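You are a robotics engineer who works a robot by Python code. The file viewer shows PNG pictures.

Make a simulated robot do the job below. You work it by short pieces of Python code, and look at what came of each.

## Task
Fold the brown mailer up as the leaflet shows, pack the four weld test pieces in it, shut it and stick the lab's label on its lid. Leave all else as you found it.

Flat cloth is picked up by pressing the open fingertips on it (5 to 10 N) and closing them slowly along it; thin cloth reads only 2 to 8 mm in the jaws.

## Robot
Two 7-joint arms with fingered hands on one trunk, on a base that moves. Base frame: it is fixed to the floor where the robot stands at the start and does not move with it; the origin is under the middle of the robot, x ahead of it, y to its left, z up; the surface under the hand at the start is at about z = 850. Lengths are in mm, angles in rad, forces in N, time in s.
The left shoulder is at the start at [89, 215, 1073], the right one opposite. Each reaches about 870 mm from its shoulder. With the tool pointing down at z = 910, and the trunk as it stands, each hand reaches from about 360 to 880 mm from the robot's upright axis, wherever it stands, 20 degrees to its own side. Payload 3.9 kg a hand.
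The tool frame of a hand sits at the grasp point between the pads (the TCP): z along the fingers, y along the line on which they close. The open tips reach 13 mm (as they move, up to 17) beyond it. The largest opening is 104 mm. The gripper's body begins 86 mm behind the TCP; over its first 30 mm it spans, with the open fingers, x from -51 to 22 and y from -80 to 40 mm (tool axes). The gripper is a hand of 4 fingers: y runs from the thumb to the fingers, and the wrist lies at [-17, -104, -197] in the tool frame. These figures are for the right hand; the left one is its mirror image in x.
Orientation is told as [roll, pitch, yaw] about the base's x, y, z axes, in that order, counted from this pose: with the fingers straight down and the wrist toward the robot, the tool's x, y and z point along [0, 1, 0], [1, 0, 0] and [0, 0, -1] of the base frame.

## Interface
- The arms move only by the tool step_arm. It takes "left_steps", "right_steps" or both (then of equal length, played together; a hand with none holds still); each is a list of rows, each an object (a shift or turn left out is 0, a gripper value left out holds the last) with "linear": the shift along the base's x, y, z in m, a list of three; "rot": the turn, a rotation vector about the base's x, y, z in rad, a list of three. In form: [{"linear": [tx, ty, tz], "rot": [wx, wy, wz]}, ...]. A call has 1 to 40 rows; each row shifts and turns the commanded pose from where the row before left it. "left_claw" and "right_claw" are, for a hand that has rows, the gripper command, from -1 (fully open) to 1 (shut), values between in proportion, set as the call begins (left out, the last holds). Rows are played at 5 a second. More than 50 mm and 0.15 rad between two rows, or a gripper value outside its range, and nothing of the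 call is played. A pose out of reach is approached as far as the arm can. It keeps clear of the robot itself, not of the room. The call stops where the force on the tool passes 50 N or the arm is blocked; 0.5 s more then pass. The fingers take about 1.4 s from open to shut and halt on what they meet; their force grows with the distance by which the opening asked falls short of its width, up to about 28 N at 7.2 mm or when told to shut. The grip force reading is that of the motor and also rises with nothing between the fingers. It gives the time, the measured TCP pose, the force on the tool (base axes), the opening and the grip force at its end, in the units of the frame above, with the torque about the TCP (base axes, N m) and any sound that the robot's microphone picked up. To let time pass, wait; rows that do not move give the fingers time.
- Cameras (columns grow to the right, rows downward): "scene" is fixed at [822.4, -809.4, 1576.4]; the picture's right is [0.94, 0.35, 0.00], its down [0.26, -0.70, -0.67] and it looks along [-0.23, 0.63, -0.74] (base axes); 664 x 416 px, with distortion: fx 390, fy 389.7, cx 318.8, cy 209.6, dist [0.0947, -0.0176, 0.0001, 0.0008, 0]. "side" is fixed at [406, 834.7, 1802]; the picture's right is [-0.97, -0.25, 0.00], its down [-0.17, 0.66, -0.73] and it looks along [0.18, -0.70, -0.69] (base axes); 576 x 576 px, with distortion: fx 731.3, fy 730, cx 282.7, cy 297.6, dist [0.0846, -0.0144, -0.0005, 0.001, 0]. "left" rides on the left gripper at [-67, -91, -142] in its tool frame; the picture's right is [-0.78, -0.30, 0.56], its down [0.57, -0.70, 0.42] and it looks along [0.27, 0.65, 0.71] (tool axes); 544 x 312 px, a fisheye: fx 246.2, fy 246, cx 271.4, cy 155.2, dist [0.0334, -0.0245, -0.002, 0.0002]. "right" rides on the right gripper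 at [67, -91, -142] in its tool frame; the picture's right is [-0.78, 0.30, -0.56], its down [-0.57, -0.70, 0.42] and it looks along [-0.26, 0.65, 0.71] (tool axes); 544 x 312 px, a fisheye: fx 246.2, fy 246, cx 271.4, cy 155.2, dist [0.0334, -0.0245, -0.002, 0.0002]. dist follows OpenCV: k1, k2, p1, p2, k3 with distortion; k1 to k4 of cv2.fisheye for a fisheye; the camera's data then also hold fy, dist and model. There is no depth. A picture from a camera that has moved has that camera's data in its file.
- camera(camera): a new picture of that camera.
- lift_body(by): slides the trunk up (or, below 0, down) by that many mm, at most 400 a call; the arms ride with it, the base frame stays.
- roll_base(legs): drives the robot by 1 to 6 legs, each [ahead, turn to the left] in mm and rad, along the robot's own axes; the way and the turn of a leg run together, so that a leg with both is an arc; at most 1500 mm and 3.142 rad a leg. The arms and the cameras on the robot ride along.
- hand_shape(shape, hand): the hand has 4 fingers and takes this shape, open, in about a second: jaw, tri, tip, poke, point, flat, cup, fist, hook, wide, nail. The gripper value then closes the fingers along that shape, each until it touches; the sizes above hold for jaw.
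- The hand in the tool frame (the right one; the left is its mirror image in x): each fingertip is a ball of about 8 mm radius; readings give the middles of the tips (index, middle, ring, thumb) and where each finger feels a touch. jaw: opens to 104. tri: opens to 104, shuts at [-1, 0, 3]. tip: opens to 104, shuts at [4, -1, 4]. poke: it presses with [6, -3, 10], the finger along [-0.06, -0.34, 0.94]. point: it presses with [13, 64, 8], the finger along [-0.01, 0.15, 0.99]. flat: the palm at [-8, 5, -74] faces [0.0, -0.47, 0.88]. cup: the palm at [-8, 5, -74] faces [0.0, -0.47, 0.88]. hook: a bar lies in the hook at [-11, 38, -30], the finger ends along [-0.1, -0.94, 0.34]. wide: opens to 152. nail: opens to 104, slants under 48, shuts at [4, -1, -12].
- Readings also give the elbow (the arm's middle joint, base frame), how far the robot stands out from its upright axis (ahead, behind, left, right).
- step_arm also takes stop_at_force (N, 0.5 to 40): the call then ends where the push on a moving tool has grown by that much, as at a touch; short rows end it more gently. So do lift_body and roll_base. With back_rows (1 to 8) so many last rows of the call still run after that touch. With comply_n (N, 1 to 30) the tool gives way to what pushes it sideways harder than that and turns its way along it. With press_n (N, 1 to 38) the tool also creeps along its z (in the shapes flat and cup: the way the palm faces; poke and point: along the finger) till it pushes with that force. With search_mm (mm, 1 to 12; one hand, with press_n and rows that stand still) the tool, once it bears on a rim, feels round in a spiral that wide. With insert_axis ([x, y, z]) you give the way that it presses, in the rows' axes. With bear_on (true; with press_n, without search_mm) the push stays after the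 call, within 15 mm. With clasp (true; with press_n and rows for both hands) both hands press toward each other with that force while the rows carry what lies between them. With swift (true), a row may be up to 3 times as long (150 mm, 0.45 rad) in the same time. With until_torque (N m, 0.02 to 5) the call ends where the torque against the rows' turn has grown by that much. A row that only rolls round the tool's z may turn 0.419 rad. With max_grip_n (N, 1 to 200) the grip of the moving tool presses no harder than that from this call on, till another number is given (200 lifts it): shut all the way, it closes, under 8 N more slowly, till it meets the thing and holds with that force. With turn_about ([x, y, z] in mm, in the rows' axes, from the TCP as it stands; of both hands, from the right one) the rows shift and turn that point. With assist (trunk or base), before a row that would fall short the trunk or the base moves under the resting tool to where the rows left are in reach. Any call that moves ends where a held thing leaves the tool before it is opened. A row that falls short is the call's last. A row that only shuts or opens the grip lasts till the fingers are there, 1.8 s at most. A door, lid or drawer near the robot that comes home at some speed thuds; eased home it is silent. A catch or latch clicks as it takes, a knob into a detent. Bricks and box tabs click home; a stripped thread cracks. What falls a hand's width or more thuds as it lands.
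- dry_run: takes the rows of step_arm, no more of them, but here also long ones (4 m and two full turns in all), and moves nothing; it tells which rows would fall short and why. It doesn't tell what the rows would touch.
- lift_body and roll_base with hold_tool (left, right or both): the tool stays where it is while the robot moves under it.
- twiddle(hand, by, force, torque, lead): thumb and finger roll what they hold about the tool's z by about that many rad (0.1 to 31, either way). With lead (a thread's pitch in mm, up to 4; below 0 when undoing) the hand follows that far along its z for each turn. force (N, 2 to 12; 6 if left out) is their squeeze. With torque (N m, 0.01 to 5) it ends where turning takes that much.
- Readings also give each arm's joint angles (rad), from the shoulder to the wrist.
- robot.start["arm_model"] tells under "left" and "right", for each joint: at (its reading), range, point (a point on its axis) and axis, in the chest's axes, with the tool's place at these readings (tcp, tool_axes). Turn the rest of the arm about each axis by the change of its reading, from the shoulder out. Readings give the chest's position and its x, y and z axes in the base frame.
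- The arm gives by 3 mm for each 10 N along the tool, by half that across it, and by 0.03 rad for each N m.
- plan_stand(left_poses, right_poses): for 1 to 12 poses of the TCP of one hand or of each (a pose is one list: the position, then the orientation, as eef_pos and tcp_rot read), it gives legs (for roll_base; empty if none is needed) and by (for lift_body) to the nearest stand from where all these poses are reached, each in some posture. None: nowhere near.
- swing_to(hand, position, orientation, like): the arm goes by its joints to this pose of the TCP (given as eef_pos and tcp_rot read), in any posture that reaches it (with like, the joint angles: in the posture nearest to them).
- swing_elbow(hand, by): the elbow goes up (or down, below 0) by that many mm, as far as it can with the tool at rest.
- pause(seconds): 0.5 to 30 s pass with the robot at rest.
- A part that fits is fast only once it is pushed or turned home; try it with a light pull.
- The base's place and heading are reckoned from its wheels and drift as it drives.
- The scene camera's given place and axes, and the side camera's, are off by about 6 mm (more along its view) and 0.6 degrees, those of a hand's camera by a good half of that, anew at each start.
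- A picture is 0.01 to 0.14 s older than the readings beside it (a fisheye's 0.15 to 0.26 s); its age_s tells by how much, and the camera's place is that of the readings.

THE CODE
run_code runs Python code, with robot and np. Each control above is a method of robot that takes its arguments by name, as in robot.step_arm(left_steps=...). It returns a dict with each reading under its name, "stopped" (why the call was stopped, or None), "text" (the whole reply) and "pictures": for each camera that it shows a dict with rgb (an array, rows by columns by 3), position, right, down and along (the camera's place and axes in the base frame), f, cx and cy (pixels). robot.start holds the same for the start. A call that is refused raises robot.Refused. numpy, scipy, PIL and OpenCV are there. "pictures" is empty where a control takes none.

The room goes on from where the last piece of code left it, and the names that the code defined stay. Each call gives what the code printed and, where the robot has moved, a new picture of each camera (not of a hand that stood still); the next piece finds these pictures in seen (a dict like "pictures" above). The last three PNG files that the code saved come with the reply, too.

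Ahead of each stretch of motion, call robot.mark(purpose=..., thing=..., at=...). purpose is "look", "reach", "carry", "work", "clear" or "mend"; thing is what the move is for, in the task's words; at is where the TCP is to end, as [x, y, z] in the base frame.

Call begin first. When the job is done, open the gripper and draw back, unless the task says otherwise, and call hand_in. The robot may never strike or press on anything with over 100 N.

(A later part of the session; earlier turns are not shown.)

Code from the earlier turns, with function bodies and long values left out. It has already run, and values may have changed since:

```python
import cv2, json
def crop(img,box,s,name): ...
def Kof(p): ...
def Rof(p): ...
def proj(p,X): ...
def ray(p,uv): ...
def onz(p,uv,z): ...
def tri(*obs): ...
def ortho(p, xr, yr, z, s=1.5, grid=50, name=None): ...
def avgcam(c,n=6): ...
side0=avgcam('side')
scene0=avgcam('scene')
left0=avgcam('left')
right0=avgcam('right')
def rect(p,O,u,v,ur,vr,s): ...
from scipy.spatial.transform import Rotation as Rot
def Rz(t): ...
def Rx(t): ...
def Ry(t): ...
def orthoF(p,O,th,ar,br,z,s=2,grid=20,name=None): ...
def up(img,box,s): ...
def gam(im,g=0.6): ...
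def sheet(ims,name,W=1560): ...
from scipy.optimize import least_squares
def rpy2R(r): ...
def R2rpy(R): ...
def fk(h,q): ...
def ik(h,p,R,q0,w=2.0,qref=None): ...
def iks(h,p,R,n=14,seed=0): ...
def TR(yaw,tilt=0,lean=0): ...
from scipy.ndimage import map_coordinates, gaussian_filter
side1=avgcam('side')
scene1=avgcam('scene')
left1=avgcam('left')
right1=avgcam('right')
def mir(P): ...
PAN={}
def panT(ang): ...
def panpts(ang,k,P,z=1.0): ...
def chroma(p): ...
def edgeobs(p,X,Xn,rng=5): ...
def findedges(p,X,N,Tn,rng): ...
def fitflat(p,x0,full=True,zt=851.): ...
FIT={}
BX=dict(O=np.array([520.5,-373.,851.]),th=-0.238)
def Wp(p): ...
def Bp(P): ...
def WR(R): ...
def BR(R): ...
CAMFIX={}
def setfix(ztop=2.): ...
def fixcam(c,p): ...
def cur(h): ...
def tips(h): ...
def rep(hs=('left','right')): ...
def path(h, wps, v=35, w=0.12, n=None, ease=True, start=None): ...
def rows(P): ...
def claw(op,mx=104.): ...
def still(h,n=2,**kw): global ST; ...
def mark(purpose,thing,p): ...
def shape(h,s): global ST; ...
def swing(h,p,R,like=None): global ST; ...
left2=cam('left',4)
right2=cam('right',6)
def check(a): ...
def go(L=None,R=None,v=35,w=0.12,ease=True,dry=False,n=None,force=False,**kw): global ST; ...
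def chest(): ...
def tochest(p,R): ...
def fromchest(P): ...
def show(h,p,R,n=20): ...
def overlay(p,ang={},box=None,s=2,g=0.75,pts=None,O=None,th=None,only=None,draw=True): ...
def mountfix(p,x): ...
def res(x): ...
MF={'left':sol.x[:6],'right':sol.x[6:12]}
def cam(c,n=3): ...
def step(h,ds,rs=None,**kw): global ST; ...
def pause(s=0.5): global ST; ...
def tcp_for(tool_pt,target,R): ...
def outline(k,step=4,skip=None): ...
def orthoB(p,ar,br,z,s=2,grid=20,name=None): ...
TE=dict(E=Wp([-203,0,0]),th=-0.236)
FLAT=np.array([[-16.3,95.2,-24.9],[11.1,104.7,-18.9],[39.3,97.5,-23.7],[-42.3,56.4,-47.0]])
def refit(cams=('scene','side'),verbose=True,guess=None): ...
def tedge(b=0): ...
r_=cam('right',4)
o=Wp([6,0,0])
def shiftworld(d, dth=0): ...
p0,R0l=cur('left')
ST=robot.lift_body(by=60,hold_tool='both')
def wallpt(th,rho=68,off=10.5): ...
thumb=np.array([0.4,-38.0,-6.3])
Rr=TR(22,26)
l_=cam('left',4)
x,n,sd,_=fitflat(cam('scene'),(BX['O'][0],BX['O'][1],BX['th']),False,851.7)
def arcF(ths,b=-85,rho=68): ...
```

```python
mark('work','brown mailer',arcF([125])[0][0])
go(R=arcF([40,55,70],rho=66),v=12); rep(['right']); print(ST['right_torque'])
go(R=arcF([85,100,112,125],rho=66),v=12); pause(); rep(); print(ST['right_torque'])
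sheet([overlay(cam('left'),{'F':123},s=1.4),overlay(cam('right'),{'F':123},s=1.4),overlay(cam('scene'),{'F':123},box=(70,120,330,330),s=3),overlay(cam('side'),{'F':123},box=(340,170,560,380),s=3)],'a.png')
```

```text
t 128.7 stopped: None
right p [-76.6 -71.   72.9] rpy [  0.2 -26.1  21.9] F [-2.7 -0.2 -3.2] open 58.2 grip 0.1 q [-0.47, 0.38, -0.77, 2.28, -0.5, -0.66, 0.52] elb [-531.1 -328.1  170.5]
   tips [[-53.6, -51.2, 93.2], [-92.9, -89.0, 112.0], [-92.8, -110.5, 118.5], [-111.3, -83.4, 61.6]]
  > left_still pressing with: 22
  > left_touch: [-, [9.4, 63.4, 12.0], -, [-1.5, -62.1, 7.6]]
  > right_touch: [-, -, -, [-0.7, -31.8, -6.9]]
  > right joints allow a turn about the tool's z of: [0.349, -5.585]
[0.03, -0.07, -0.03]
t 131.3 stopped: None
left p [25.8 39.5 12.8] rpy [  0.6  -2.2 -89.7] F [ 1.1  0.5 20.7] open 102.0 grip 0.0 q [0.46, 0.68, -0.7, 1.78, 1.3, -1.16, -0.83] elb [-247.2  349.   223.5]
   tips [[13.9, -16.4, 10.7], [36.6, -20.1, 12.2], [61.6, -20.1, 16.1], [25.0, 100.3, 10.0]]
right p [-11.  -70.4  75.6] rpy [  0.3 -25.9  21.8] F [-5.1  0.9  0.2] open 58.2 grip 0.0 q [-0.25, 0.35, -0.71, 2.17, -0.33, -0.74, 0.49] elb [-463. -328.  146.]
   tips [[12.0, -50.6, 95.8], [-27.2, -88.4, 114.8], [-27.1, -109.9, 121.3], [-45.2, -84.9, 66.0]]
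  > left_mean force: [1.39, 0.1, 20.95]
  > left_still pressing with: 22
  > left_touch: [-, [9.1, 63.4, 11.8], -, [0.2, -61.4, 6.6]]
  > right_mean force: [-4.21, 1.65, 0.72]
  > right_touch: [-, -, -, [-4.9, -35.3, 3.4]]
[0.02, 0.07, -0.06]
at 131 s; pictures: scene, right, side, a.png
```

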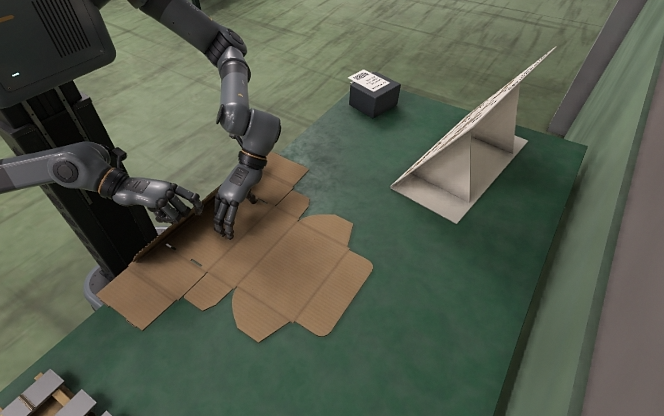

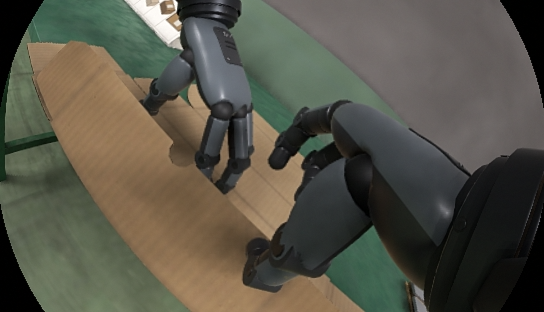

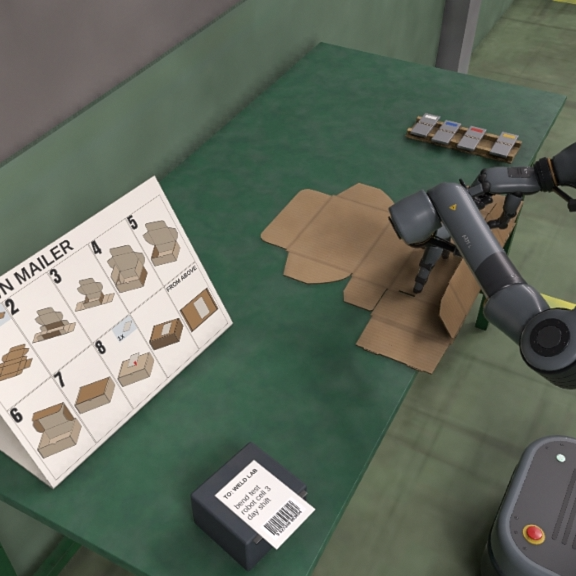

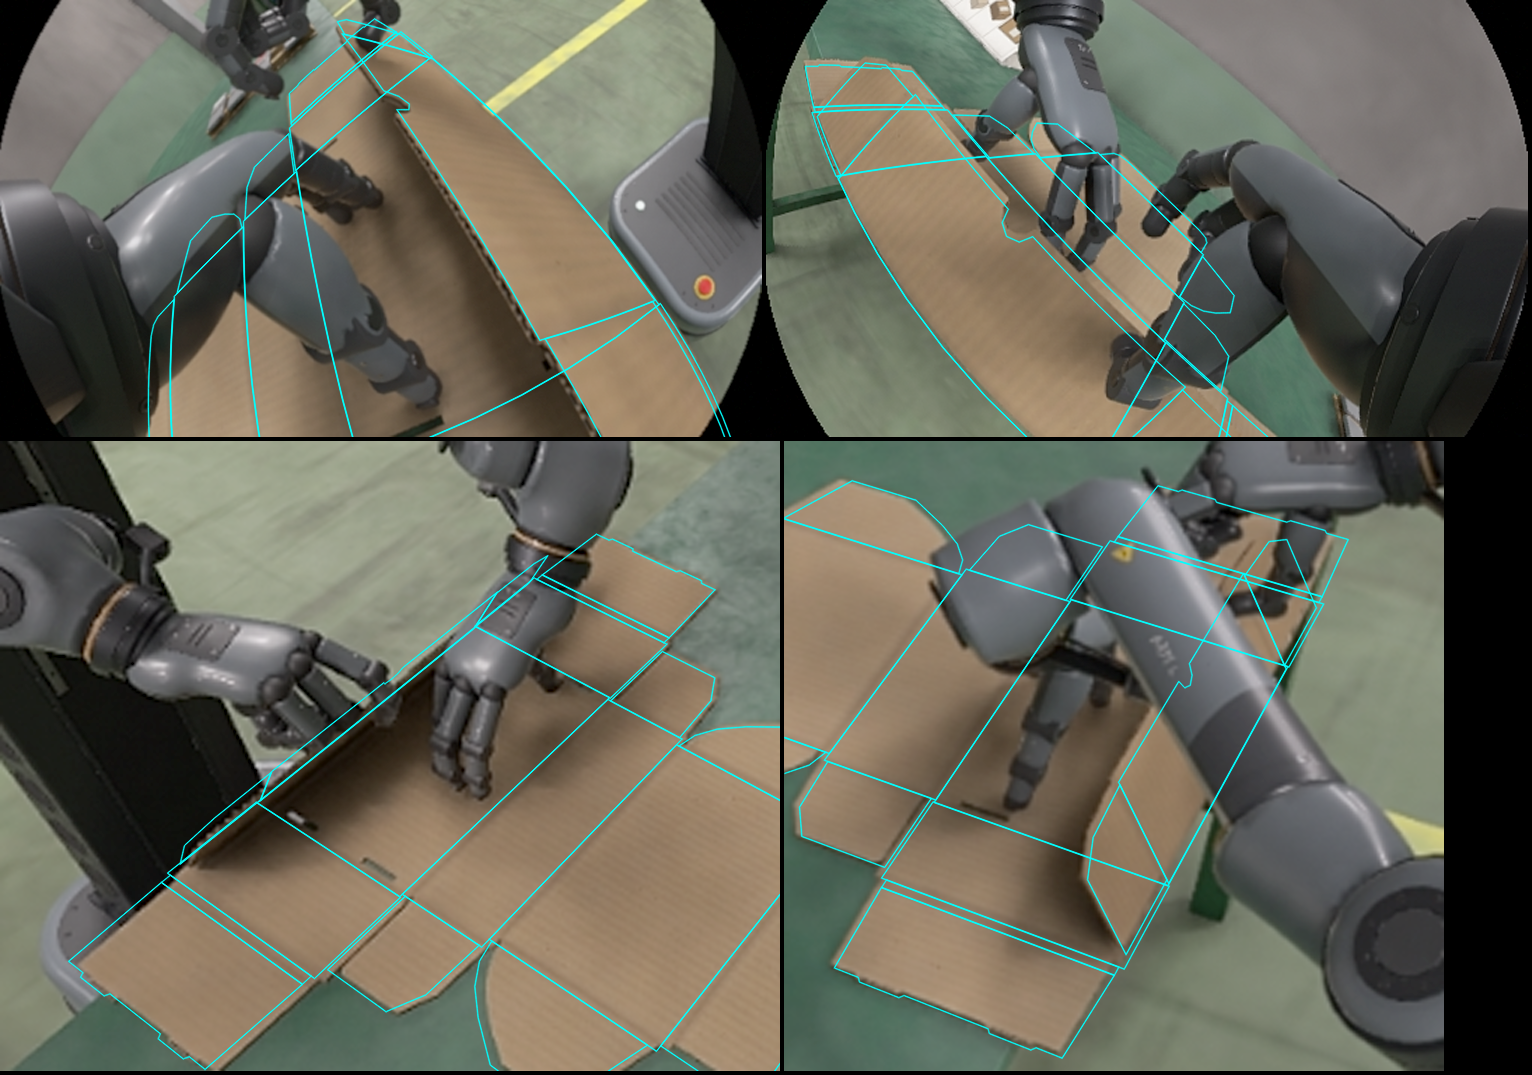

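```python
mark('clear','brown mailer',arcF([72])[0][0])
go(R=arcF([110,90,72],rho=72),v=14); pause(); rep(['right'])
l_=cam('left');r_=cam('right');c_=cam('scene');s_=cam('side')
def multi(p,angs,only,**kw):
    im=None
    for i,a in enumerate(angs):
        o=overlay(p,a,only=only,**kw); base=overlay(p,draw=False,**kw)
        if im is None: im=base.copy()
        m=(o.astype(int)-base).any(2); col=[(0,255,255),(255,255,0),(255,0,255),(0,255,0)][i]
        im[m]=(0.5*im[m]+0.5*np.array(col)).astype(np.uint8)
    return im
A=[{'F':t} for t in(90,100,110)]
sheet([multi(l_,A,['F','eFL','eFR'],s=1.4),multi(r_,A,['F','eFL','eFR'],s=1.4),multi(c_,A,['F','eFL','eFR'],box=(70,120,330,330),s=3),multi(s_,A,['F','eFL','eFR'],box=(340,170,560,380),s=3)],'a.png')
```

```text
t 134.3 stopped: None
right p [-72.3 -71.8  74.5] rpy [ -0.2 -25.8  22.5] F [0.1 0.2 0.2] open 58.2 grip 0.0 q [-0.45, 0.39, -0.77, 2.28, -0.48, -0.66, 0.52] elb [-523.8 -331.6  169.1]
   tips [[-49.5, -51.6, 94.6], [-88.5, -89.5, 113.8], [-88.2, -111.0, 120.5], [-105.9, -85.4, 64.6]]
  > left_mean force: [0.28, 1.09, 21.91]
  > left_still pressing with: 22
  > left_touch: [-, [8.9, 63.1, 11.6], -, [-1.4, -63.2, 7.6]]
  > right_mean force: [0.32, -0.11, 0.01]
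at 135 s; pictures: scene, right, left, side, a.png
```

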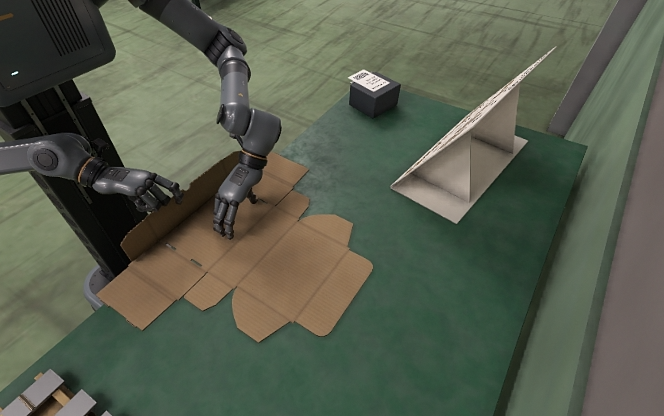

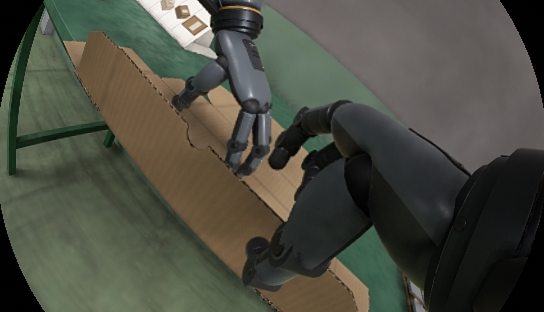

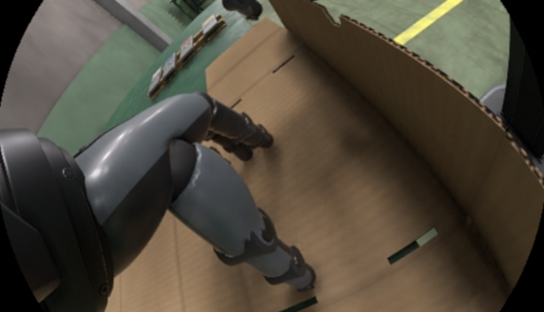

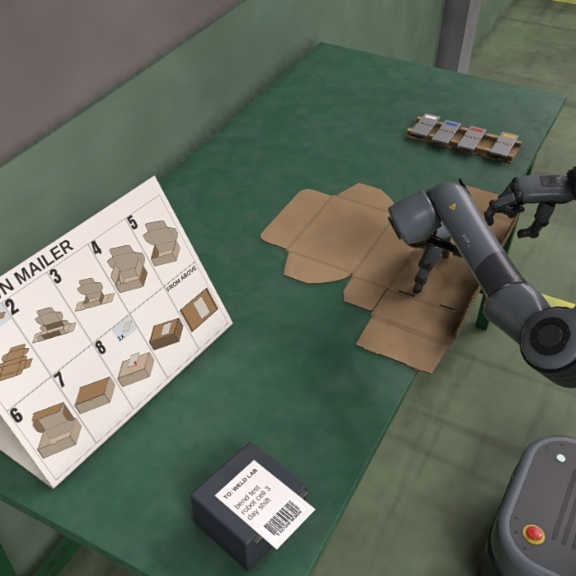

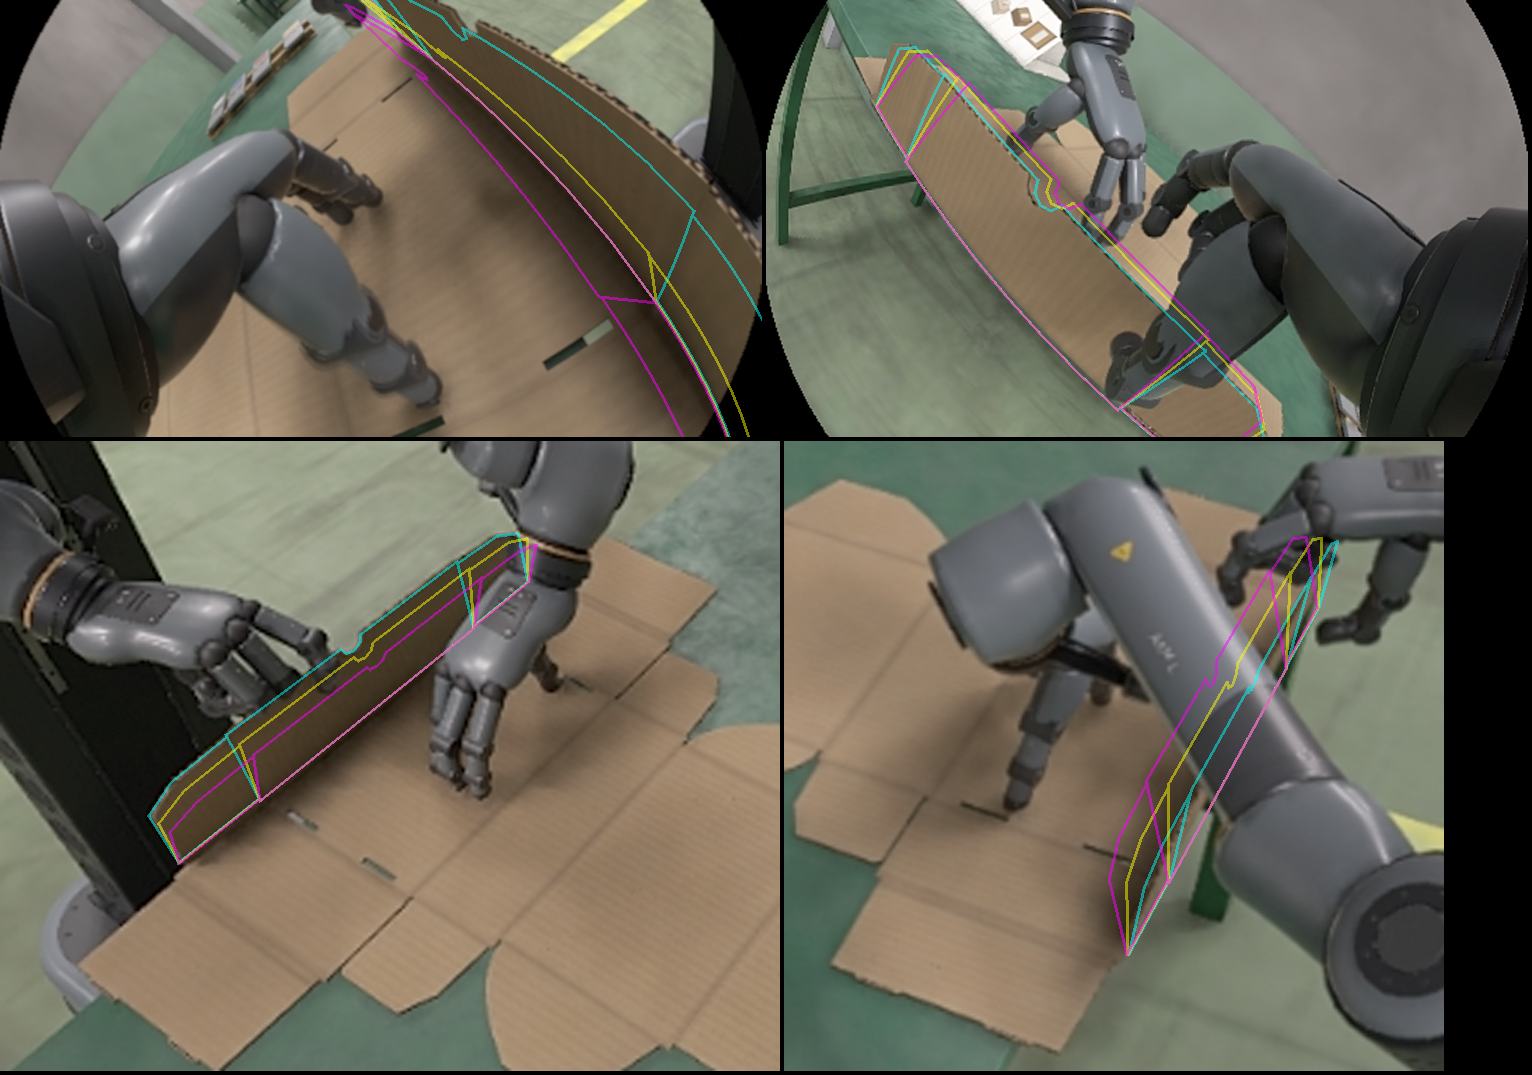

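```python
OUT={k:outline(k,5) for k in PAN if k[0]!='T'}
def isinner(k,P,N):
    q=P+N*3.2
    for k2,v in PAN.items():
        if k2!=k and cv2.pointPolygonTest(np.array(v[3],np.float32),(float(q[0]),float(q[1])),True)>-0.1:
            # shared crease (not a slit)
            if v[0]==k or PAN[k][0]==k2: return True
    return False
OUTE={k:(P[m],N[m]) for k,(P,N) in OUT.items() for m in[np.array([not isinner(k,p,n) for p,n in zip(P,N)])]}
def modelpts(pose,ang,E=None):
    E=E or OUT; T=panT(ang); Z=Rz(pose[2]); O=np.array([pose[0],pose[1],BX['O'][2]]); X=[];Nn=[];Tt=[];K=[]
    for k,(P,N) in E.items():
        R,t=T[k]; X.append((np.c_[P,np.ones(len(P))*1.2]@R.T+t)@Z.T+O); Nn.append(np.c_[N,0*N[:,0]]@R.T@Z.T); Tt.append(np.c_[-N[:,1],N[:,0],0*N[:,0]]@R.T@Z.T); K+=[k]*len(P)
    return np.concatenate(X),np.concatenate(Nn),np.concatenate(Tt),np.array(K)
def findedges2(p,X,N,Tn,rng):
    if 'ch' not in p: p['ch']=gaussian_filter(chroma(p),0.4)
    ch=p['ch']; uv=proj(p,X); t=proj(p,X+Tn)-uv; t/=np.linalg.norm(t,axis=1,keepdims=True)+1e-9
    n=np.c_[-t[:,1],t[:,0]]; n*=np.sign(np.sum(n*(proj(p,X+N)-uv),1))[:,None]
    ss=np.arange(-rng,rng+.01,.25); pr=map_coordinates(ch,[uv[:,1,None]+n[:,1,None]*ss,uv[:,0,None]+n[:,0,None]*ss],order=1,cval=np.nan)
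    a=pr[:,:4].mean(1); b=pr[:,-4:].mean(1); out=np.full(len(X),np.nan)
    for i in np.where((a>10)&(b<0)&(a-b>16))[0]:
        m=(a[i]+b[i])/2; j=np.where((pr[i,:-1]>m)&(pr[i,1:]<=m))[0]
        if len(j)==1: j=j[0]; out[i]=ss[j]+.25*(pr[i,j]-m)/(pr[i,j]-pr[i,j+1])
    return ~np.isnan(out),uv+n*out[:,None],n
ANG={'F':85}
def fitbox(pics,free=(),pose=True,ang=None,apply=True,rngs=(8,5,3.5,3),g=None,verbose=True):
    ang=dict(ang or ANG); x=np.array(list(g or (BX['O'][0],BX['O'][1],BX['th']))+[ang.get(k,0) for k in free],float); x0=x.copy()
    A=lambda x:{**ang,**dict(zip(free,x[3:]))}
    for rng in rngs:
        X,N,T,K=modelpts(x[:3],A(x)); ob=[findedges2(p,X,N,T,rng) for p in pics]
        def f(y):
            X=modelpts(y[:3],A(y))[0]
            return np.concatenate([np.sum((proj(p,X[ok])-tg[ok])*n[ok],1) for p,(ok,tg,n) in zip(pics,ob)]+[(y[:3]-x0[:3])*np.array([.05,.05,10])*(1 if pose else 1e3),(y[3:]-x0[3:])*.03])
        r=least_squares(f,x,loss='cauchy',f_scale=.6,x_scale=[1,1,.003]+[1]*len(free)); x=r.x
    cnt={str(k):int(sum((ok&(K==k)).sum() for ok,_,_ in ob)) for k in dict.fromkeys(K)}
    sd=np.sqrt(np.diag(np.linalg.pinv(r.jac.T@r.jac)))*.6
    if verbose: print('pose',Bp([x[0],x[1],BX['O'][2]])[:2],round(np.degrees(x[2]-BX['th']),2),'deg;',{k:(round(float(v),1),round(float(s),1)) for k,v,s in zip(free,x[3:],sd[3:])},'med',np.median(np.abs(r.fun)).round(2),'n',sum(cnt.values()),{k:cnt.get(k) for k in free})
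    if apply:
        ANG.update({k:float(v) for k,v in A(x).items()})
        if pose: BX.update(O=np.array([x[0],x[1],BX['O'][2]]),th=x[2])
    return x
for nm,ps in(('scene',[c_]),('side',[s_]),('both',[c_,s_]),('left',[l_]),('right',[r_]),('hands',[l_,r_])):
    print(nm,end=' '); fitbox(ps,('F',),apply=False)
```

```text
scene pose [5.2 1.5] 0.69 deg; {'F': (83.4, 1.3)} med 0.12 n 254 {'F': 0}
side pose [ 5.8 -0.4] 0.62 deg; {'F': (79.1, 0.2)} med 0.19 n 308 {'F': 31}
both pose [5.5 1.1] 0.61 deg; {'F': (79.3, 0.2)} med 0.24 n 566 {'F': 32}
left pose [0.1 2.5] 1.19 deg; {'F': (84.8, 0.8)} med 0.31 n 72 {'F': 17}
right pose [ 3.3 10.8] 0.82 deg; {'F': (86.8, 0.3)} med 0.26 n 270 {'F': 45}
hands pose [ 3.2 10.8] 0.66 deg; {'F': (81.9, 0.1)} med 0.37 n 324 {'F': 60}
at 135 s; pictures: none, as the robot has not moved
```

```python
rawL=avgcam('left',5); rawR=avgcam('right',5); rawS=avgcam('scene',5); rawD=avgcam('side',5)
# states: 0 before the drive, 1 after it, 2 now.  fixed cameras: own 6-dof correction + drift per state
V=[('left',left0,0),('right',right0,0),('scene',scene0,0),('side',side0,0),('left',left1,1),('right',right1,1),('left',left2,1),('right',right2,1),('scene',scene1,1),('side',side1,1),('left',rawL,2),('right',rawR,2),('scene',rawS,2),('side',rawD,2)]
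CI={'left':0,'right':1,'scene':2,'side':3}
def unpack(x):
    M={c:x[6*i:6*i+6] for c,i in CI.items()}
    return M,x[24:27],x[27:30],x[30:33],x[33:36],x[36],x[37]   # true pose A, true pose B, drift1, drift2, F, dz
def viewpts(x,c,k):
    M,pa,pb,d1,d2,F,dz=unpack(x); ps=pa if k<2 else pb
    X,N,T,K=modelpts(ps,{'F':F if k==2 else 0},OUTE); X=X+[0,0,dz]
    if c in('left','right') and k>0:
        d=d1 if k==1 else d2; Z=Rz(d[2]); O=np.array([450,-340,0.]); X=(X-O)@Z.T+O+[d[0],d[1],0]; N=N@Z.T; T=T@Z.T
    return X,N,T
x=np.zeros(38); x[:6]=MF['left']; x[6:12]=MF['right']; x[24:27]=[522.6,-365,-.2354]; x[30:33]=[0,-4,-.002]; x[33:36]=[3,-4,-.002]; x[36]=82
o=Wp([5.5,1.1,0]); x[27:30]=[o[0]-4.4,o[1]+5,BX['th']+.0107+.002]
# start values for the fixed cameras from the present correction
for c,p in(('scene',scene1),('side',side1)):
    X=viewpts(x,c,1)[0]; R,t=FIT[c+'1']; Xt=((X-[x[24],x[25],851.])@Rz(x[26]))@R.T+t; uv=proj(p,Xt)
    x[6*CI[c]:6*CI[c]+6]=least_squares(lambda m:np.r_[(proj(mountfix(p,m),X)-uv).ravel(),m/np.array([6,6,9,.01,.01,.01])*.1],np.zeros(6),x_scale=[1,1,1,.001,.001,.001]).x
for rng in(7,4,3):
    ob=[findedges2({k_:v for k_,v in mountfix(p,unpack(x)[0][c]).items() if k_!='ch'},*viewpts(x,c,k),rng) for c,p,k in V]
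    def res(x):
        M=unpack(x)[0]; cache={}; out=[]
        for (c,p,k),(ok,tg,n) in zip(V,ob):
            key=(c in('left','right'),k)
            if key not in cache: cache[key]=viewpts(x,c,k)[0]
            out.append(np.sum((proj(mountfix(p,M[c]),cache[key][ok])-tg[ok])*n[ok],1)/1.0)
        out.append(x[:24]/np.array([2.5,2.5,2.5,.005,.005,.005]*2+[5,5,8,.01,.01,.01]*2)*1.5); out.append(x[30:36]/np.array([6,6,.01]*2)); out.append([x[37]/1.0])
        return np.concatenate(out)
    sol=least_squares(res,x,loss='soft_l1',f_scale=.7,x_scale=[1,1,1,.002,.002,.002]*4+[1,1,.002]*4+[1,1]); x=sol.x
print(np.round(x,4).tolist()); i=0
for (c,p,k),(ok,_,_) in zip(V,ob): print(c,k,ok.sum(),np.round(np.sqrt(np.mean(sol.fun[i:i+ok.sum()]**2)),2),end=' | '); i+=ok.sum()
XC=x.copy()
```

```text
[0.7367, 4.5586, 3.3871, -0.0005, 0.0002, -0.0053, -3.1147, -6.2144, 2.624, 0.0029, 0.0041, -0.0012, 0.5538, -5.8453, 8.1903, -0.0013, 0.0017, -0.0055, 1.0431, -2.4023, 5.1992, 0.0019, 0.0052, -0.0008, 522.0908, -363.5228, -0.2372, 377.0493, -306.4225, -0.2432, 1.6123, -5.0686, -0.0021, 2.7646, -0.4751, 0.0034, 85.4654, 0.3873]
left 0 212 0.27 | right 0 262 0.31 | scene 0 369 0.16 | side 0 278 0.19 | left 1 198 0.54 | right 1 162 0.26 | left 1 155 0.35 | right 1 184 0.28 | scene 1 365 0.19 | side 1 368 0.18 | left 2 71 0.45 | right 2 148 0.64 | scene 2 252 0.23 | side 2 251 0.29 |
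at 139 s; pictures: none, as the robot has not moved
```

```python
M_,pa,pb,d1,d2,F_,dz=unpack(XC); MF=dict(M_)
Z=Rz(d2[2]); Oc=np.array([450,-340,0.]); DR=(Z,Oc-Z@Oc+[d2[0],d2[1],0])
# the table's edge, carried over through the scene camera
uvE=proj(c_,np.array([TE['E']+Rz(TE['th'])[:,1]*s for s in(-300,300)]))
CAMFIX={'scene':DR,'side':DR}
def fixall(c,p): return fixcam(c,mountfix(p,MF[c]))
def cam(c,n=3): return fixall(c,avgcam(c,n))
l_,r_,c_,s_=fixall('left',rawL),fixall('right',rawR),fixall('scene',rawS),fixall('side',rawD)
BX.update(O=DR[0]@np.array([pb[0],pb[1],850.2])+DR[1],th=pb[2]+d2[2]); ANG={'F':85.5}
E2=onz(c_,uvE,850.2); TE.update(E=E2.mean(0),th=np.arctan2(*(E2[1]-E2[0])[[1,0]])-np.pi/2); print(BX,TE,tedge(-200),tedge(0),tedge(200))
tp=np.r_[tips('left'),tips('right')]; te=[[tedge(b),b,0] for b in(-330,-310,-290,300,320,340)]
sheet([overlay(l_,ANG,s=1.4,pts=tp),overlay(r_,ANG,s=1.4,pts=tp),overlay(c_,ANG,box=(50,120,330,350),s=2.8,pts=np.r_[tp,te]),overlay(s_,ANG,box=(340,170,560,420),s=2.8,pts=np.r_[tp,te])],'a.png'); rep()
```

```text
{'O': array([ 379.7, -307.1,  850.2]), 'th': np.float64(-0.23978063534667102)} {'E': array([ 333.1, -328.6,  850.2]), 'th': np.float64(-0.23261656681272846)} -38.94234917619438 -40.375187396004726 -41.808025615815076
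t 134.3 stopped: None
left p [24.4 33.  12.7] rpy [  0.6  -2.2 -90.6] F [ 0.3  1.7 22. ] open 95.9 grip 0.1 q [0.46, 0.67, -0.7, 1.77, 1.3, -1.16, -0.84] elb [-246.   345.3  226.7]
   tips [[12.0, -23.4, 11.6], [34.9, -27.1, 11.0], [59.3, -27.1, 16.1], [24.9, 94.1, 9.4]]
right p [-75.4 -77.   74.1] rpy [ -0.2 -25.8  21.6] F [0.1 0.2 0.2] open 58.2 grip 0.0 q [-0.45, 0.39, -0.77, 2.28, -0.48, -0.66, 0.52] elb [-530.6 -330.2  168.7]
   tips [[-52.3, -57.1, 94.2], [-91.8, -94.5, 113.4], [-91.9, -116.0, 120.1], [-109.1, -90.1, 64.2]]
  > left_mean force: [0.28, 1.09, 21.91]
  > left_still pressing with: 22
  > left_touch: [-, [8.9, 63.1, 11.6], -, [-1.4, -63.2, 7.6]]
  > right_mean force: [0.32, -0.11, 0.01]
at 139 s; pictures: a.png
```

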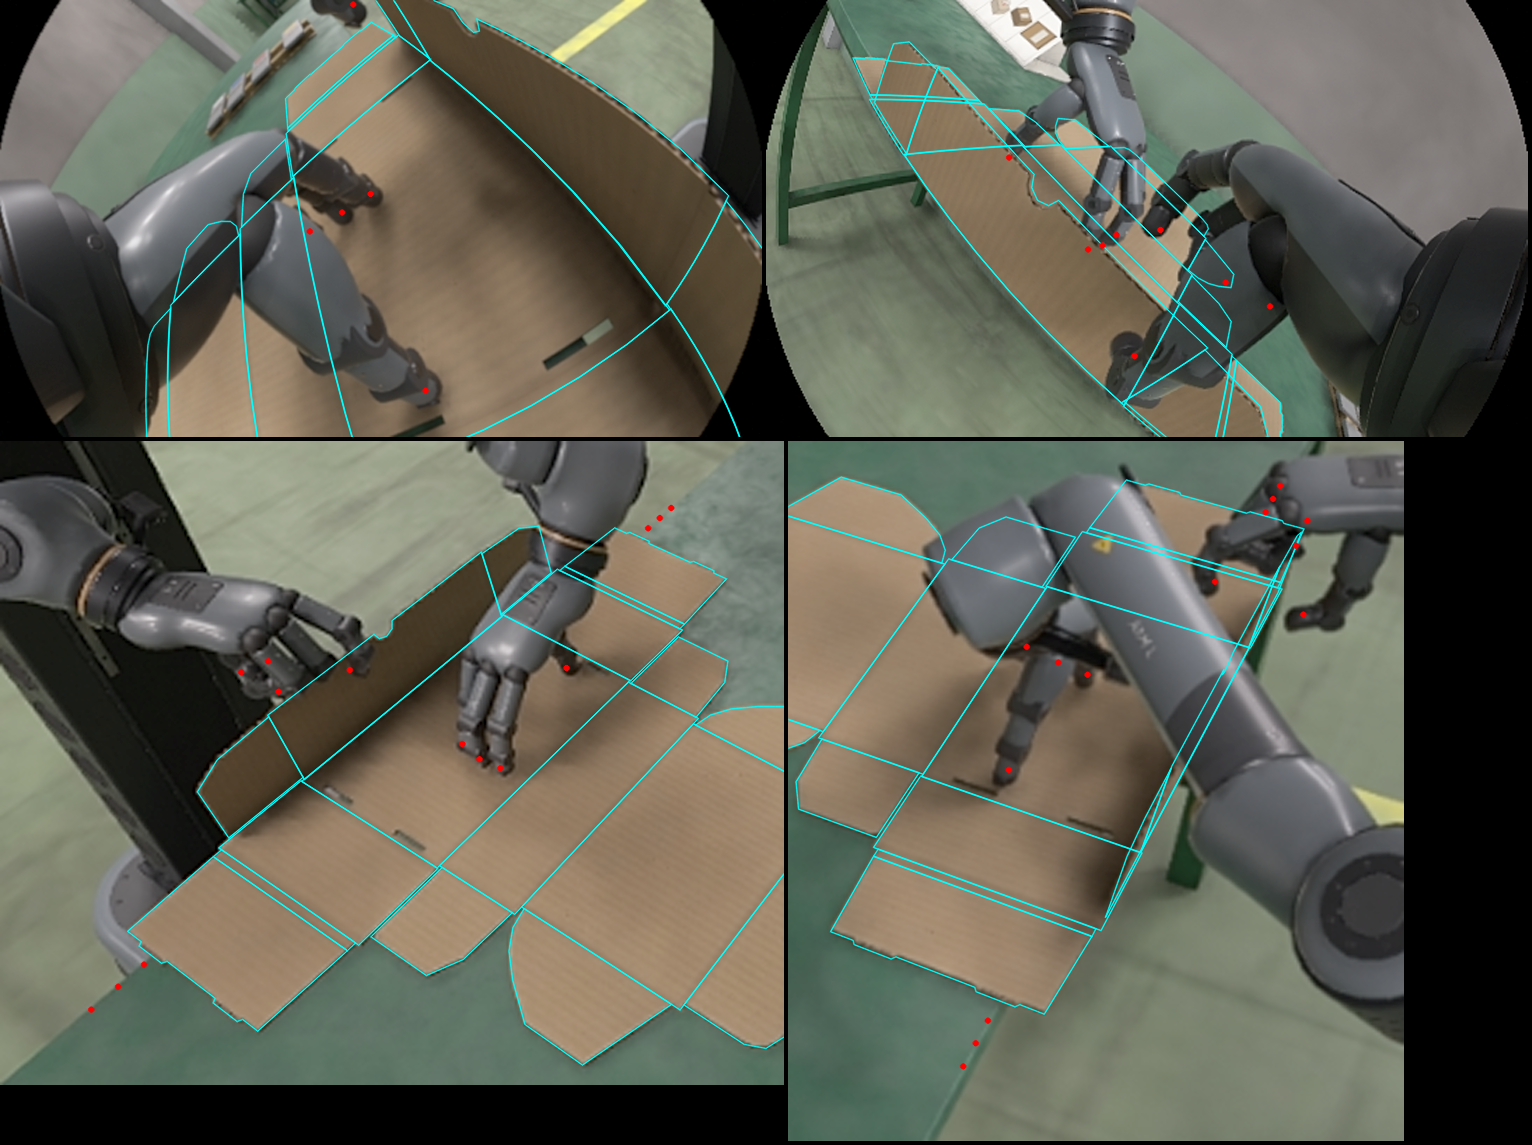

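```python
TIPS={'jaw':[[12,59,3],[-11,60,4],[-35,60,0],[0,-60,1]],'jaw0':[[7,8,4],[-11,8,4],[-30,8,0],[0,-9,3]],
      'flat':(FLAT*[-1,1,1]).tolist(),'nail':[[9.9,34.7,-5.6],[-10.4,-2.4,-44.8],[-30.4,-6.7,-54.2],[0.4,-38,-6]]}
def jawtips(op): return (np.array(TIPS['jaw0'])+(np.array(TIPS['jaw'])-TIPS['jaw0'])*op/104.).tolist()
def handcaps(h,tp,flat=False):
    tp=np.array(tp,float); C=[]; mc=np.array([[10,17,-84],[-12,21,-82],[-34,17,-85.]])
    for i,nm in enumerate(('index','middle','ring')):
        d=tp[i]-mc[i]; L=np.linalg.norm(d); Lf=(92,99,92)[i]
        bul=0 if flat else np.sqrt(max((Lf/2)**2-(L/2)**2,0))*0.9; n=np.cross(d,[1,0,0]); n/=np.linalg.norm(n); n*=np.sign(n[1]+1e-9) if abs(n[1])>.2 else np.sign(n[2])
        pip=mc[i]+d*.5+n*bul
        C+=[(nm+'1',mc[i],pip,10.5),(nm,pip,tp[i],9)]
        C.append(('palm',mc[i]+[0,-5,-6],np.array([(3,-17,-33)[i],-52,-126.]),15))
    tb=np.array([10,-42,-100.]); d=tp[3]-tb; L=np.linalg.norm(d); bul=0 if flat else np.sqrt(max(56**2-(L/2)**2,0))*.8; n=np.cross([1,0,0],d); n/=np.linalg.norm(n)
    mid=tb+d*.55+n*bul
    C+=[('thumb1',tb,mid,15),('thumb',mid,tp[3],9.5),('cuff',np.array([-17,-68,-149.]),np.array([-17,-90,-178.]),33),('wrist',np.array([-17,-104,-197.]),np.array([-17,-104,-197.]),52),
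        ('cam',np.array([67,-91,-142.]),np.array([70,-99,-151.]),20),('cambr',np.array([10,-80,-165.]),np.array([67,-95,-150.]),9)]
    m=np.array([-1,1,1]) if h=='left' else np.ones(3)
    return [(n,a*m,b*m,r) for n,a,b,r in C]
def handpts(h,p,R,tp,flat=False,q=None):
    X=[];Rr_=[];Nn=[]
    caps=[(n,p+R@a,p+R@b,r) for n,a,b,r in handcaps(h,tp,flat)]
    if q is not None:
        pts=q; caps+=[('fore',pts[5],pts[3],42),('elbow',pts[3],pts[3],62),('upper',pts[3],pts[1],50)]
    for n,a,b,r in caps:
        k=max(1,int(np.linalg.norm(b-a)/7)+1); X.append(np.linspace(a,b,k+1)); Rr_+=[r]*(k+1); Nn+=[n]*(k+1)
    return np.concatenate(X),np.array(Rr_),np.array(Nn)
def polydist(P,poly):
    poly=np.array(poly,float); A=poly; B=np.roll(poly,-1,0); d=B-A
    t=np.clip(((P[:,None]-A)*d).sum(2)/(d*d).sum(1),0,1); D=np.linalg.norm(P[:,None]-(A+t[...,None]*d),axis=2).min(1)
    c=((A[:,1]>P[:,1,None])!=(B[:,1]>P[:,1,None]))&(P[:,0,None]<d[:,0]*(P[:,1,None]-A[:,1])/(d[:,1]+1e-12)+A[:,0])
    return np.where(c.sum(1)%2==1,0,D)
def clear(H,ang,tilt=0,thr=6,other=None,skip=()):
    X,r,N=H; out={}
    def note(k,d):
        for n in set(N[d<thr]): 
            if (n,k) not in skip and n not in skip: out[f'{n}/{k}']=round(float(d[N==n].min()),1)
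    te=tedge(); note('table',np.hypot(np.maximum(X[:,2],0),np.maximum(te-X[:,0],0))-r)
    E=np.array([te,0,0]); Xb=(X-E)@Ry(-np.radians(tilt))+E
    for k,(R,t) in panT(ang).items():
        L=(Xb-t)@R; note(k,np.hypot(polydist(L[:,:2],PAN[k][3]),L[:,2]-1)-1-r)
    if other is not None: note('hand',(np.linalg.norm(X[:,None]-other[0],axis=2)-other[1]).min(1)-r)
    return out
fT=np.array([0,.883,.469]); nT=np.array([0,-.469,.883])
def flatR(f,n):
    n=n-f*(f@n); n/=np.linalg.norm(n); return np.c_[f,n,np.cross(f,n)]@np.c_[fT,nT,np.cross(fT,nT)].T
def backpose(th,r,b,psi,gam,off=10.5,roll=0):
    th,psi,gam=np.radians([th,psi,gam]); er=np.array([np.cos(th),0,np.sin(th)]); en=np.array([-np.sin(th),0,np.cos(th)]); eb=np.array([0,1.,0])
    g=np.sin(psi)*er-np.cos(psi)*eb; f=np.cos(gam)*g-np.sin(gam)*en; n=np.sin(gam)*g+np.cos(gam)*en
    n=Rot.from_rotvec(f*np.radians(roll)).apply(n); R=flatR(f,n)
    return tcp_for(FLAT[1],np.array([76.5,b,2])+er*r-en*off,R),R
print('robot axis',Bp(np.r_[ST['robot x, y, heading'][:2],850]),'shoulders',fromchest(np.array([[89,215,26],[89,-215,26.]])))
KEY=[(26,150,125,25,30,45),(30,150,125,20,22,25),(45,145,120,8,16,19),(60,140,115,-5,13,16),(75,130,105,-15,9,14),(90,120,95,-22,4,12),(110,105,80,-18,-3,10.5),(130,95,70,-10,-8,10.5)]
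for dz in(-60,-120):
  print('trunk',dz)
  p,R=backpose(*KEY[0]); pc,Rc=tochest(p,R); sols=iks('left',pc-[0,0,dz],Rc,n=25)
  for q in sols:
    print(' start',np.round(q,2).tolist())
    for k in KEY:
        p,R=backpose(*k); pc,Rc=tochest(p,R); q,e=ik('left',pc-[0,0,dz],Rc,q,w=.8); pts=fromchest(fk('left',q)[2]+[0,0,dz])
        print('    ',k[0],np.round(q,2).tolist(),round(e,1),'elb',pts[3],'wr',pts[5])
```

```text
0.82, 1.13, -1.93, 0.98] 0.0 elb [-169.6  213.7  182.2] wr [111.3 377.2  46.1]
     45 [0.88, 0.46, 0.37, 0.36, 1.8, -1.96, 0.62] 2.6 elb [-149.7  288.4  237.1] wr [146.  390.2  73.8]
     60 [0.86, 0.63, -0.23, 0.58, 2.25, -1.96, 0.45] 0.0 elb [-158.2  317.   245.8] wr [166.9 388.8 132.5]
     75 [0.71, 0.72, -0.25, 1.01, 2.21, -1.9, 0.39] 0.0 elb [-192.1  351.1  227.3] wr [156.3 371.  182.9]
     90 [0.59, 0.8, -0.24, 1.34, 2.13, -1.83, 0.29] 0.0 elb [-222.4  376.1  218.2] wr [128.6 348.8 218.4]
     110 [0.44, 0.8, -0.22, 1.53, 2.05, -1.77, -0.02] 0.0 elb [-255.7  384.8  196.3] wr [ 92.8 333.4 200.8]
     130 [0.35, 0.77, -0.21, 1.6, 1.94, -1.72, -0.41] 0.0 elb [-276.1  382.   178.5] wr [ 71.7 324.3 172.8]
 start [1.05, 0.87, -1.71, 0.72, -2.42, -1.3, 0.47]
     26 [1.05, 0.87, -1.71, 0.72, -2.42, -1.3, 0.47] 0.0 elb [-159.4  350.6  287.3] wr [ 90.7 359.6  51.2]
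     30 [1.02, 0.72, -1.65, 0.41, -2.47, -1.6, 0.52] 0.0 elb [-149.8  317.4  262.4] wr [111.2 377.2  46.1]
     45 [1.06, 0.6, -1.41, 0.13, -2.81, -1.91, 0.42] 8.9 elb [-134.1  280.1  261.5] wr [137.6 389.6  77.6]
     60 [1.19, 0.7, -1.68, 0.31, -2.81, -1.96, 0.15] 3.2 elb [-126.6  298.   300.3] wr [162.8 388.9 134.2]
     75 [1.41, 0.89, -2.0, 0.76, -2.81, -1.79, -0.2] 0.0 elb [-130.7  330.8  371.7] wr [156.3 371.  182.8]
     90 [1.67, 0.96, -2.3, 1.09, -2.81, -1.58, -0.5] 0.0 elb [-138.5  333.9  437.7] wr [128.5 348.8 218.3]
     110 [1.74, 0.97, -2.41, 1.29, -2.81, -1.42, -0.92] 0.0 elb [-143.1  334.7  453.9] wr [ 92.8 333.4 200.8]
     130 [1.71, 0.96, -2.43, 1.35, -2.81, -1.3, -1.34] 0.0 elb [-139.9  332.8  446.4] wr [ 71.6 324.3 172.8]
 start [1.23, 0.06, 2.51, 0.93, 2.81, 1.96, -2.8]
     26 [1.23, 0.06, 2.51, 0.93, 2.81, 1.96, -2.8] 0.0 elb [-125.7  170.2  249.7] wr [ 90.7 359.6  51.3]
     30 [1.03, 0.25, 2.47, 0.43, 2.81, 1.96, -2.77] 7.2 elb [-149.9  239.3  213.1] wr [120.4 378.6  41.2]
     45 [0.94, 0.41, 2.52, 0.08, 2.64, 1.96, -2.93] 15.7 elb [-170.2  289.8  206.6] wr [139.9 388.2  76.9]
     60 [1.01, 0.44, 2.13, 0.08, 2.81, 1.96, -2.95] 71.6 elb [-153.   297.1  237.6] wr [169.1 384.8 134.6]
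     75 [1.08, 0.44, 1.92, 0.08, 2.81, 1.96, -2.95] 130.5 elb [-140.   293.6  259.8] wr [191.5 363.1 174.3]
     90 [1.13, 0.42, 1.71, 0.08, 2.81, 1.96, -2.95] 184.1 elb [-129.6  283.6  275.3] wr [207.7 329.9 197.3]
     110 [1.11, 0.37, 1.6, 0.08, 2.81, 1.96, -2.95] 255.0 elb [-128.5  271.   267.8] wr [207.  296.6 173.9]
     130 [1.1, 0.32, 1.46, 0.08, 2.81, 1.96, -2.95] 325.0 elb [-126.5  257.6  263.8] wr [206.2 261.7 157.2]
 start [0.48, 0.22, 0.45, 1.08, 1.69, -1.47, 1.18]
     26 [0.48, 0.22, 0.45, 1.08, 1.69, -1.47, 1.18] 0.0 elb [-236.4  253.7  130.3] wr [ 90.7 359.6  51.2]
     30 [0.61, 0.29, 0.5, 0.83, 1.78, -1.68, 1.02] 0.0 elb [-204.4  267.8  159.3] wr [111.3 377.2  46.1]
     45 [0.88, 0.46, 0.37, 0.36, 1.8, -1.96, 0.62] 2.6 elb [-149.6  288.4  237.3] wr [146.  390.2  73.8]
     60 [0.86, 0.63, -0.23, 0.58, 2.25, -1.96, 0.45] 0.0 elb [-158.2  317.   245.8] wr [166.9 388.8 132.5]
     75 [0.71, 0.72, -0.25, 1.01, 2.21, -1.9, 0.39] 0.0 elb [-192.1  351.1  227.3] wr [156.3 371.  182.9]
     90 [0.59, 0.8, -0.24, 1.34, 2.13, -1.83, 0.29] 0.0 elb [-222.4  376.1  218.2] wr [128.6 348.8 218.4]
     110 [0.44, 0.8, -0.22, 1.53, 2.05, -1.77, -0.02] 0.0 elb [-255.7  384.8  196.3] wr [ 92.8 333.4 200.8]
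     130 [0.35, 0.77, -0.21, 1.6, 1.94, -1.72, -0.41] 0.0 elb [-276.1  382.   178.5] wr [ 71.7 324.3 172.8]
 start [0.97, -0.07, 1.51, 1.01, 0.68, -1.92, 0.97]
     26 [0.97, -0.07, 1.51, 1.01, 0.68, -1.92, 0.97] 0.0 elb [-156.   160.2  201.1] wr [ 90.7 359.6  51.2]
     30 [0.86, 0.09, 1.24, 0.81, 1.03, -1.96, 0.96] 0.0 elb [-163.4  209.8  189.3] wr [111.3 377.2  46.1]
     45 [0.88, 0.46, 0.37, 0.36, 1.8, -1.96, 0.62] 2.6 elb [-149.7  288.4  237.1] wr [146.  390.2  73.8]
     60 [0.86, 0.63, -0.23, 0.58, 2.25, -1.96, 0.45] 0.0 elb [-158.2  317.   245.8] wr [166.9 388.8 132.5]
     75 [0.71, 0.72, -0.25, 1.01, 2.21, -1.9, 0.39] 0.0 elb [-192.1  351.1  227.3] wr [156.3 371.  182.9]
     90 [0.59, 0.8, -0.24, 1.34, 2.13, -1.83, 0.29] 0.0 elb [-222.4  376.1  218.2] wr [128.6 348.8 218.4]
     110 [0.44, 0.8, -0.22, 1.53, 2.05, -1.77, -0.02] 0.0 elb [-255.7  384.8  196.3] wr [ 92.8 333.4 200.8]
     130 [0.35, 0.77, -0.21, 1.6, 1.94, -1.72, -0.41] 0.0 elb [-276.1  382.   178.5] wr [ 71.7 324.3 172.8]
trunk -120
 start [0.44, 0.64, -0.39, 0.98, -0.54, 1.13, -2.33]
     26 [0.44, 0.64, -0.39, 0.98, -0.54, 1.13, -2.33] 0.0 elb [-249.9  344.3  103.8] wr [ 90.6 359.6  51.3]
     30 [0.54, 0.61, -0.4, 0.79, -0.48, 1.4, -2.44] 0.0 elb [-223.9  331.6  115.2] wr [111.2 377.3  46.2]
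     45 [0.75, 0.6, -0.51, 0.5, -0.5, 1.78, -2.7] 0.0 elb [-177.5  312.8  152. ] wr [149.2 390.4  72.5]
     60 [0.82, 0.69, -0.58, 0.55, -0.62, 1.91, -2.88] 0.0 elb [-169.3  327.7  177. ] wr [166.9 388.8 132.6]
     75 [0.73, 0.69, -0.31, 0.8, -0.98, 1.96, -2.95] 0.4 elb [-185.6  340.8  165.4] wr [155.8 371.1 183.1]
     90 [0.59, 0.68, -0.11, 1.12, -1.22, 1.96, -2.95] 13.1 elb [-214.8  350.6  139.3] wr [117.4 348.6 223.1]
     110 [0.4, 0.57, 0.06, 1.44, -1.42, 1.96, -2.95] 64.1 elb [-257.9  340.    95.3] wr [ 56.9 325.5 229. ]
     130 [0.32, 0.53, 0.09, 1.65, -1.57, 1.96, -2.95] 136.8 elb [-278.3  334.7   79.9] wr [ 18.9 292.1 244.2]
 start [0.41, 0.32, 0.3, 1.3, 1.82, -1.35, 1.35]
     26 [0.41, 0.32, 0.3, 1.3, 1.82, -1.35, 1.35] 0.0 elb [-252.4  279.6   68. ] wr [ 90.7 359.6  51.2]
     30 [0.51, 0.34, 0.37, 1.11, 1.93, -1.56, 1.21] 0.0 elb [-226.1  283.6   87.2] wr [111.3 377.3  46.1]
     45 [0.7, 0.42, 0.37, 0.86, 1.96, -1.88, 0.94] 0.0 elb [-184.1  291.8  130.4] wr [149.3 390.4  72.4]
     60 [0.75, 0.58, 0.09, 0.9, 2.12, -1.96, 0.73] 0.0 elb [-177.7  322.   159.1] wr [167.  388.8 132.5]
     75 [0.69, 0.67, -0.03, 1.15, 2.14, -1.96, 0.6] 0.0 elb [-194.   345.9  159.1] wr [156.3 371.  182.9]
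     90 [0.59, 0.72, -0.03, 1.43, 2.07, -1.94, 0.49] 0.0 elb [-216.4  361.3  148.2] wr [128.6 348.8 218.4]
     110 [0.45, 0.69, -0.01, 1.62, 1.99, -1.91, 0.18] 0.0 elb [-249.   364.6  121.1] wr [ 92.8 333.3 200.9]
     130 [0.35, 0.65, -0.01, 1.7, 1.88, -1.89, -0.22] 0.0 elb [-271.8  360.   101.5] wr [ 71.7 324.3 172.8]
 start [1.11, 1.05, -1.62, 0.99, -2.49, -1.17, 0.51]
     26 [1.11, 1.05, -1.62, 0.98, -2.49, -1.17, 0.51] 0.0 elb [-175.3  386.2  268.3] wr [ 90.7 359.6  51.2]
     30 [1.09, 0.97, -1.57, 0.79, -2.54, -1.43, 0.52] 0.0 elb [-164.8  369.1  252.2] wr [111.2 377.2  46. ]
     45 [1.14, 0.84, -1.55, 0.52, -2.68, -1.77, 0.42] 0.0 elb [-142.3  334.8  248.7] wr [149.3 390.3  72.3]
     60 [1.29, 0.9, -1.67, 0.62, -2.81, -1.85, 0.2] 0.0 elb [-137.3  339.7  289.6] wr [166.9 388.8 132.5]
     75 [1.54, 1.0, -2.01, 0.91, -2.81, -1.76, -0.12] 0.0 elb [-143.4  348.6  354.2] wr [156.3 371.  182.8]
     90 [1.82, 1.04, -2.33, 1.19, -2.81, -1.6, -0.42] 0.0 elb [-155.3  342.5  416. ] wr [128.5 348.8 218.3]
     110 [1.9, 1.05, -2.46, 1.38, -2.81, -1.44, -0.84] 0.0 elb [-162.4  341.4  434.2] wr [ 92.8 333.4 200.8]
     130 [1.89, 1.03, -2.49, 1.46, -2.81, -1.32, -1.27] 0.0 elb [-159.   339.1  430.2] wr [ 71.6 324.3 172.8]
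 start [1.52, 0.2, 2.52, 1.0, -0.45, -1.96, 0.57]
     26 [1.52, 0.2, 2.52, 1.0, -0.45, -1.96, 0.57] 0.9 elb [-97.1 184.5 281.9] wr [ 91.2 359.5  51.4]
     30 [1.28, 0.4, 2.52, 0.42, -0.4, -1.96, 0.63] 22.7 elb [-116.9  260.3  231.2] wr [140.8 381.7  35.6]
     45 [1.19, 0.52, 2.52, 0.08, -0.46, -1.96, 0.49] 29.3 elb [-133.6  299.6  221.1] wr [163.3 387.9  68.5]
     60 [1.3, 0.52, 2.52, 0.08, -0.71, -1.96, 0.23] 69.3 elb [-121.2  290.9  249.7] wr [187.1 384.5 128.8]
     75 [1.38, 0.49, 2.52, 0.08, -0.97, -1.96, -0.04] 98.8 elb [-111.7  274.7  268.3] wr [205.1 364.2 171.1]
     90 [1.42, 0.44, 2.52, 0.08, -1.17, -1.96, -0.28] 121.0 elb [-105.8  256.9  274.5] wr [216.3 336.9 189.2]
     110 [1.36, 0.38, 2.52, 0.08, -1.24, -1.96, -0.64] 134.1 elb [-108.   246.7  252.5] wr [209.6 318.  145.5]
     130 [1.29, 0.34, 2.52, 0.08, -1.28, -1.96, -1.03] 128.3 elb [-113.5  243.   229.9] wr [195.9 311.   99.7]
at 139 s; pictures: none, as the robot has not moved
```

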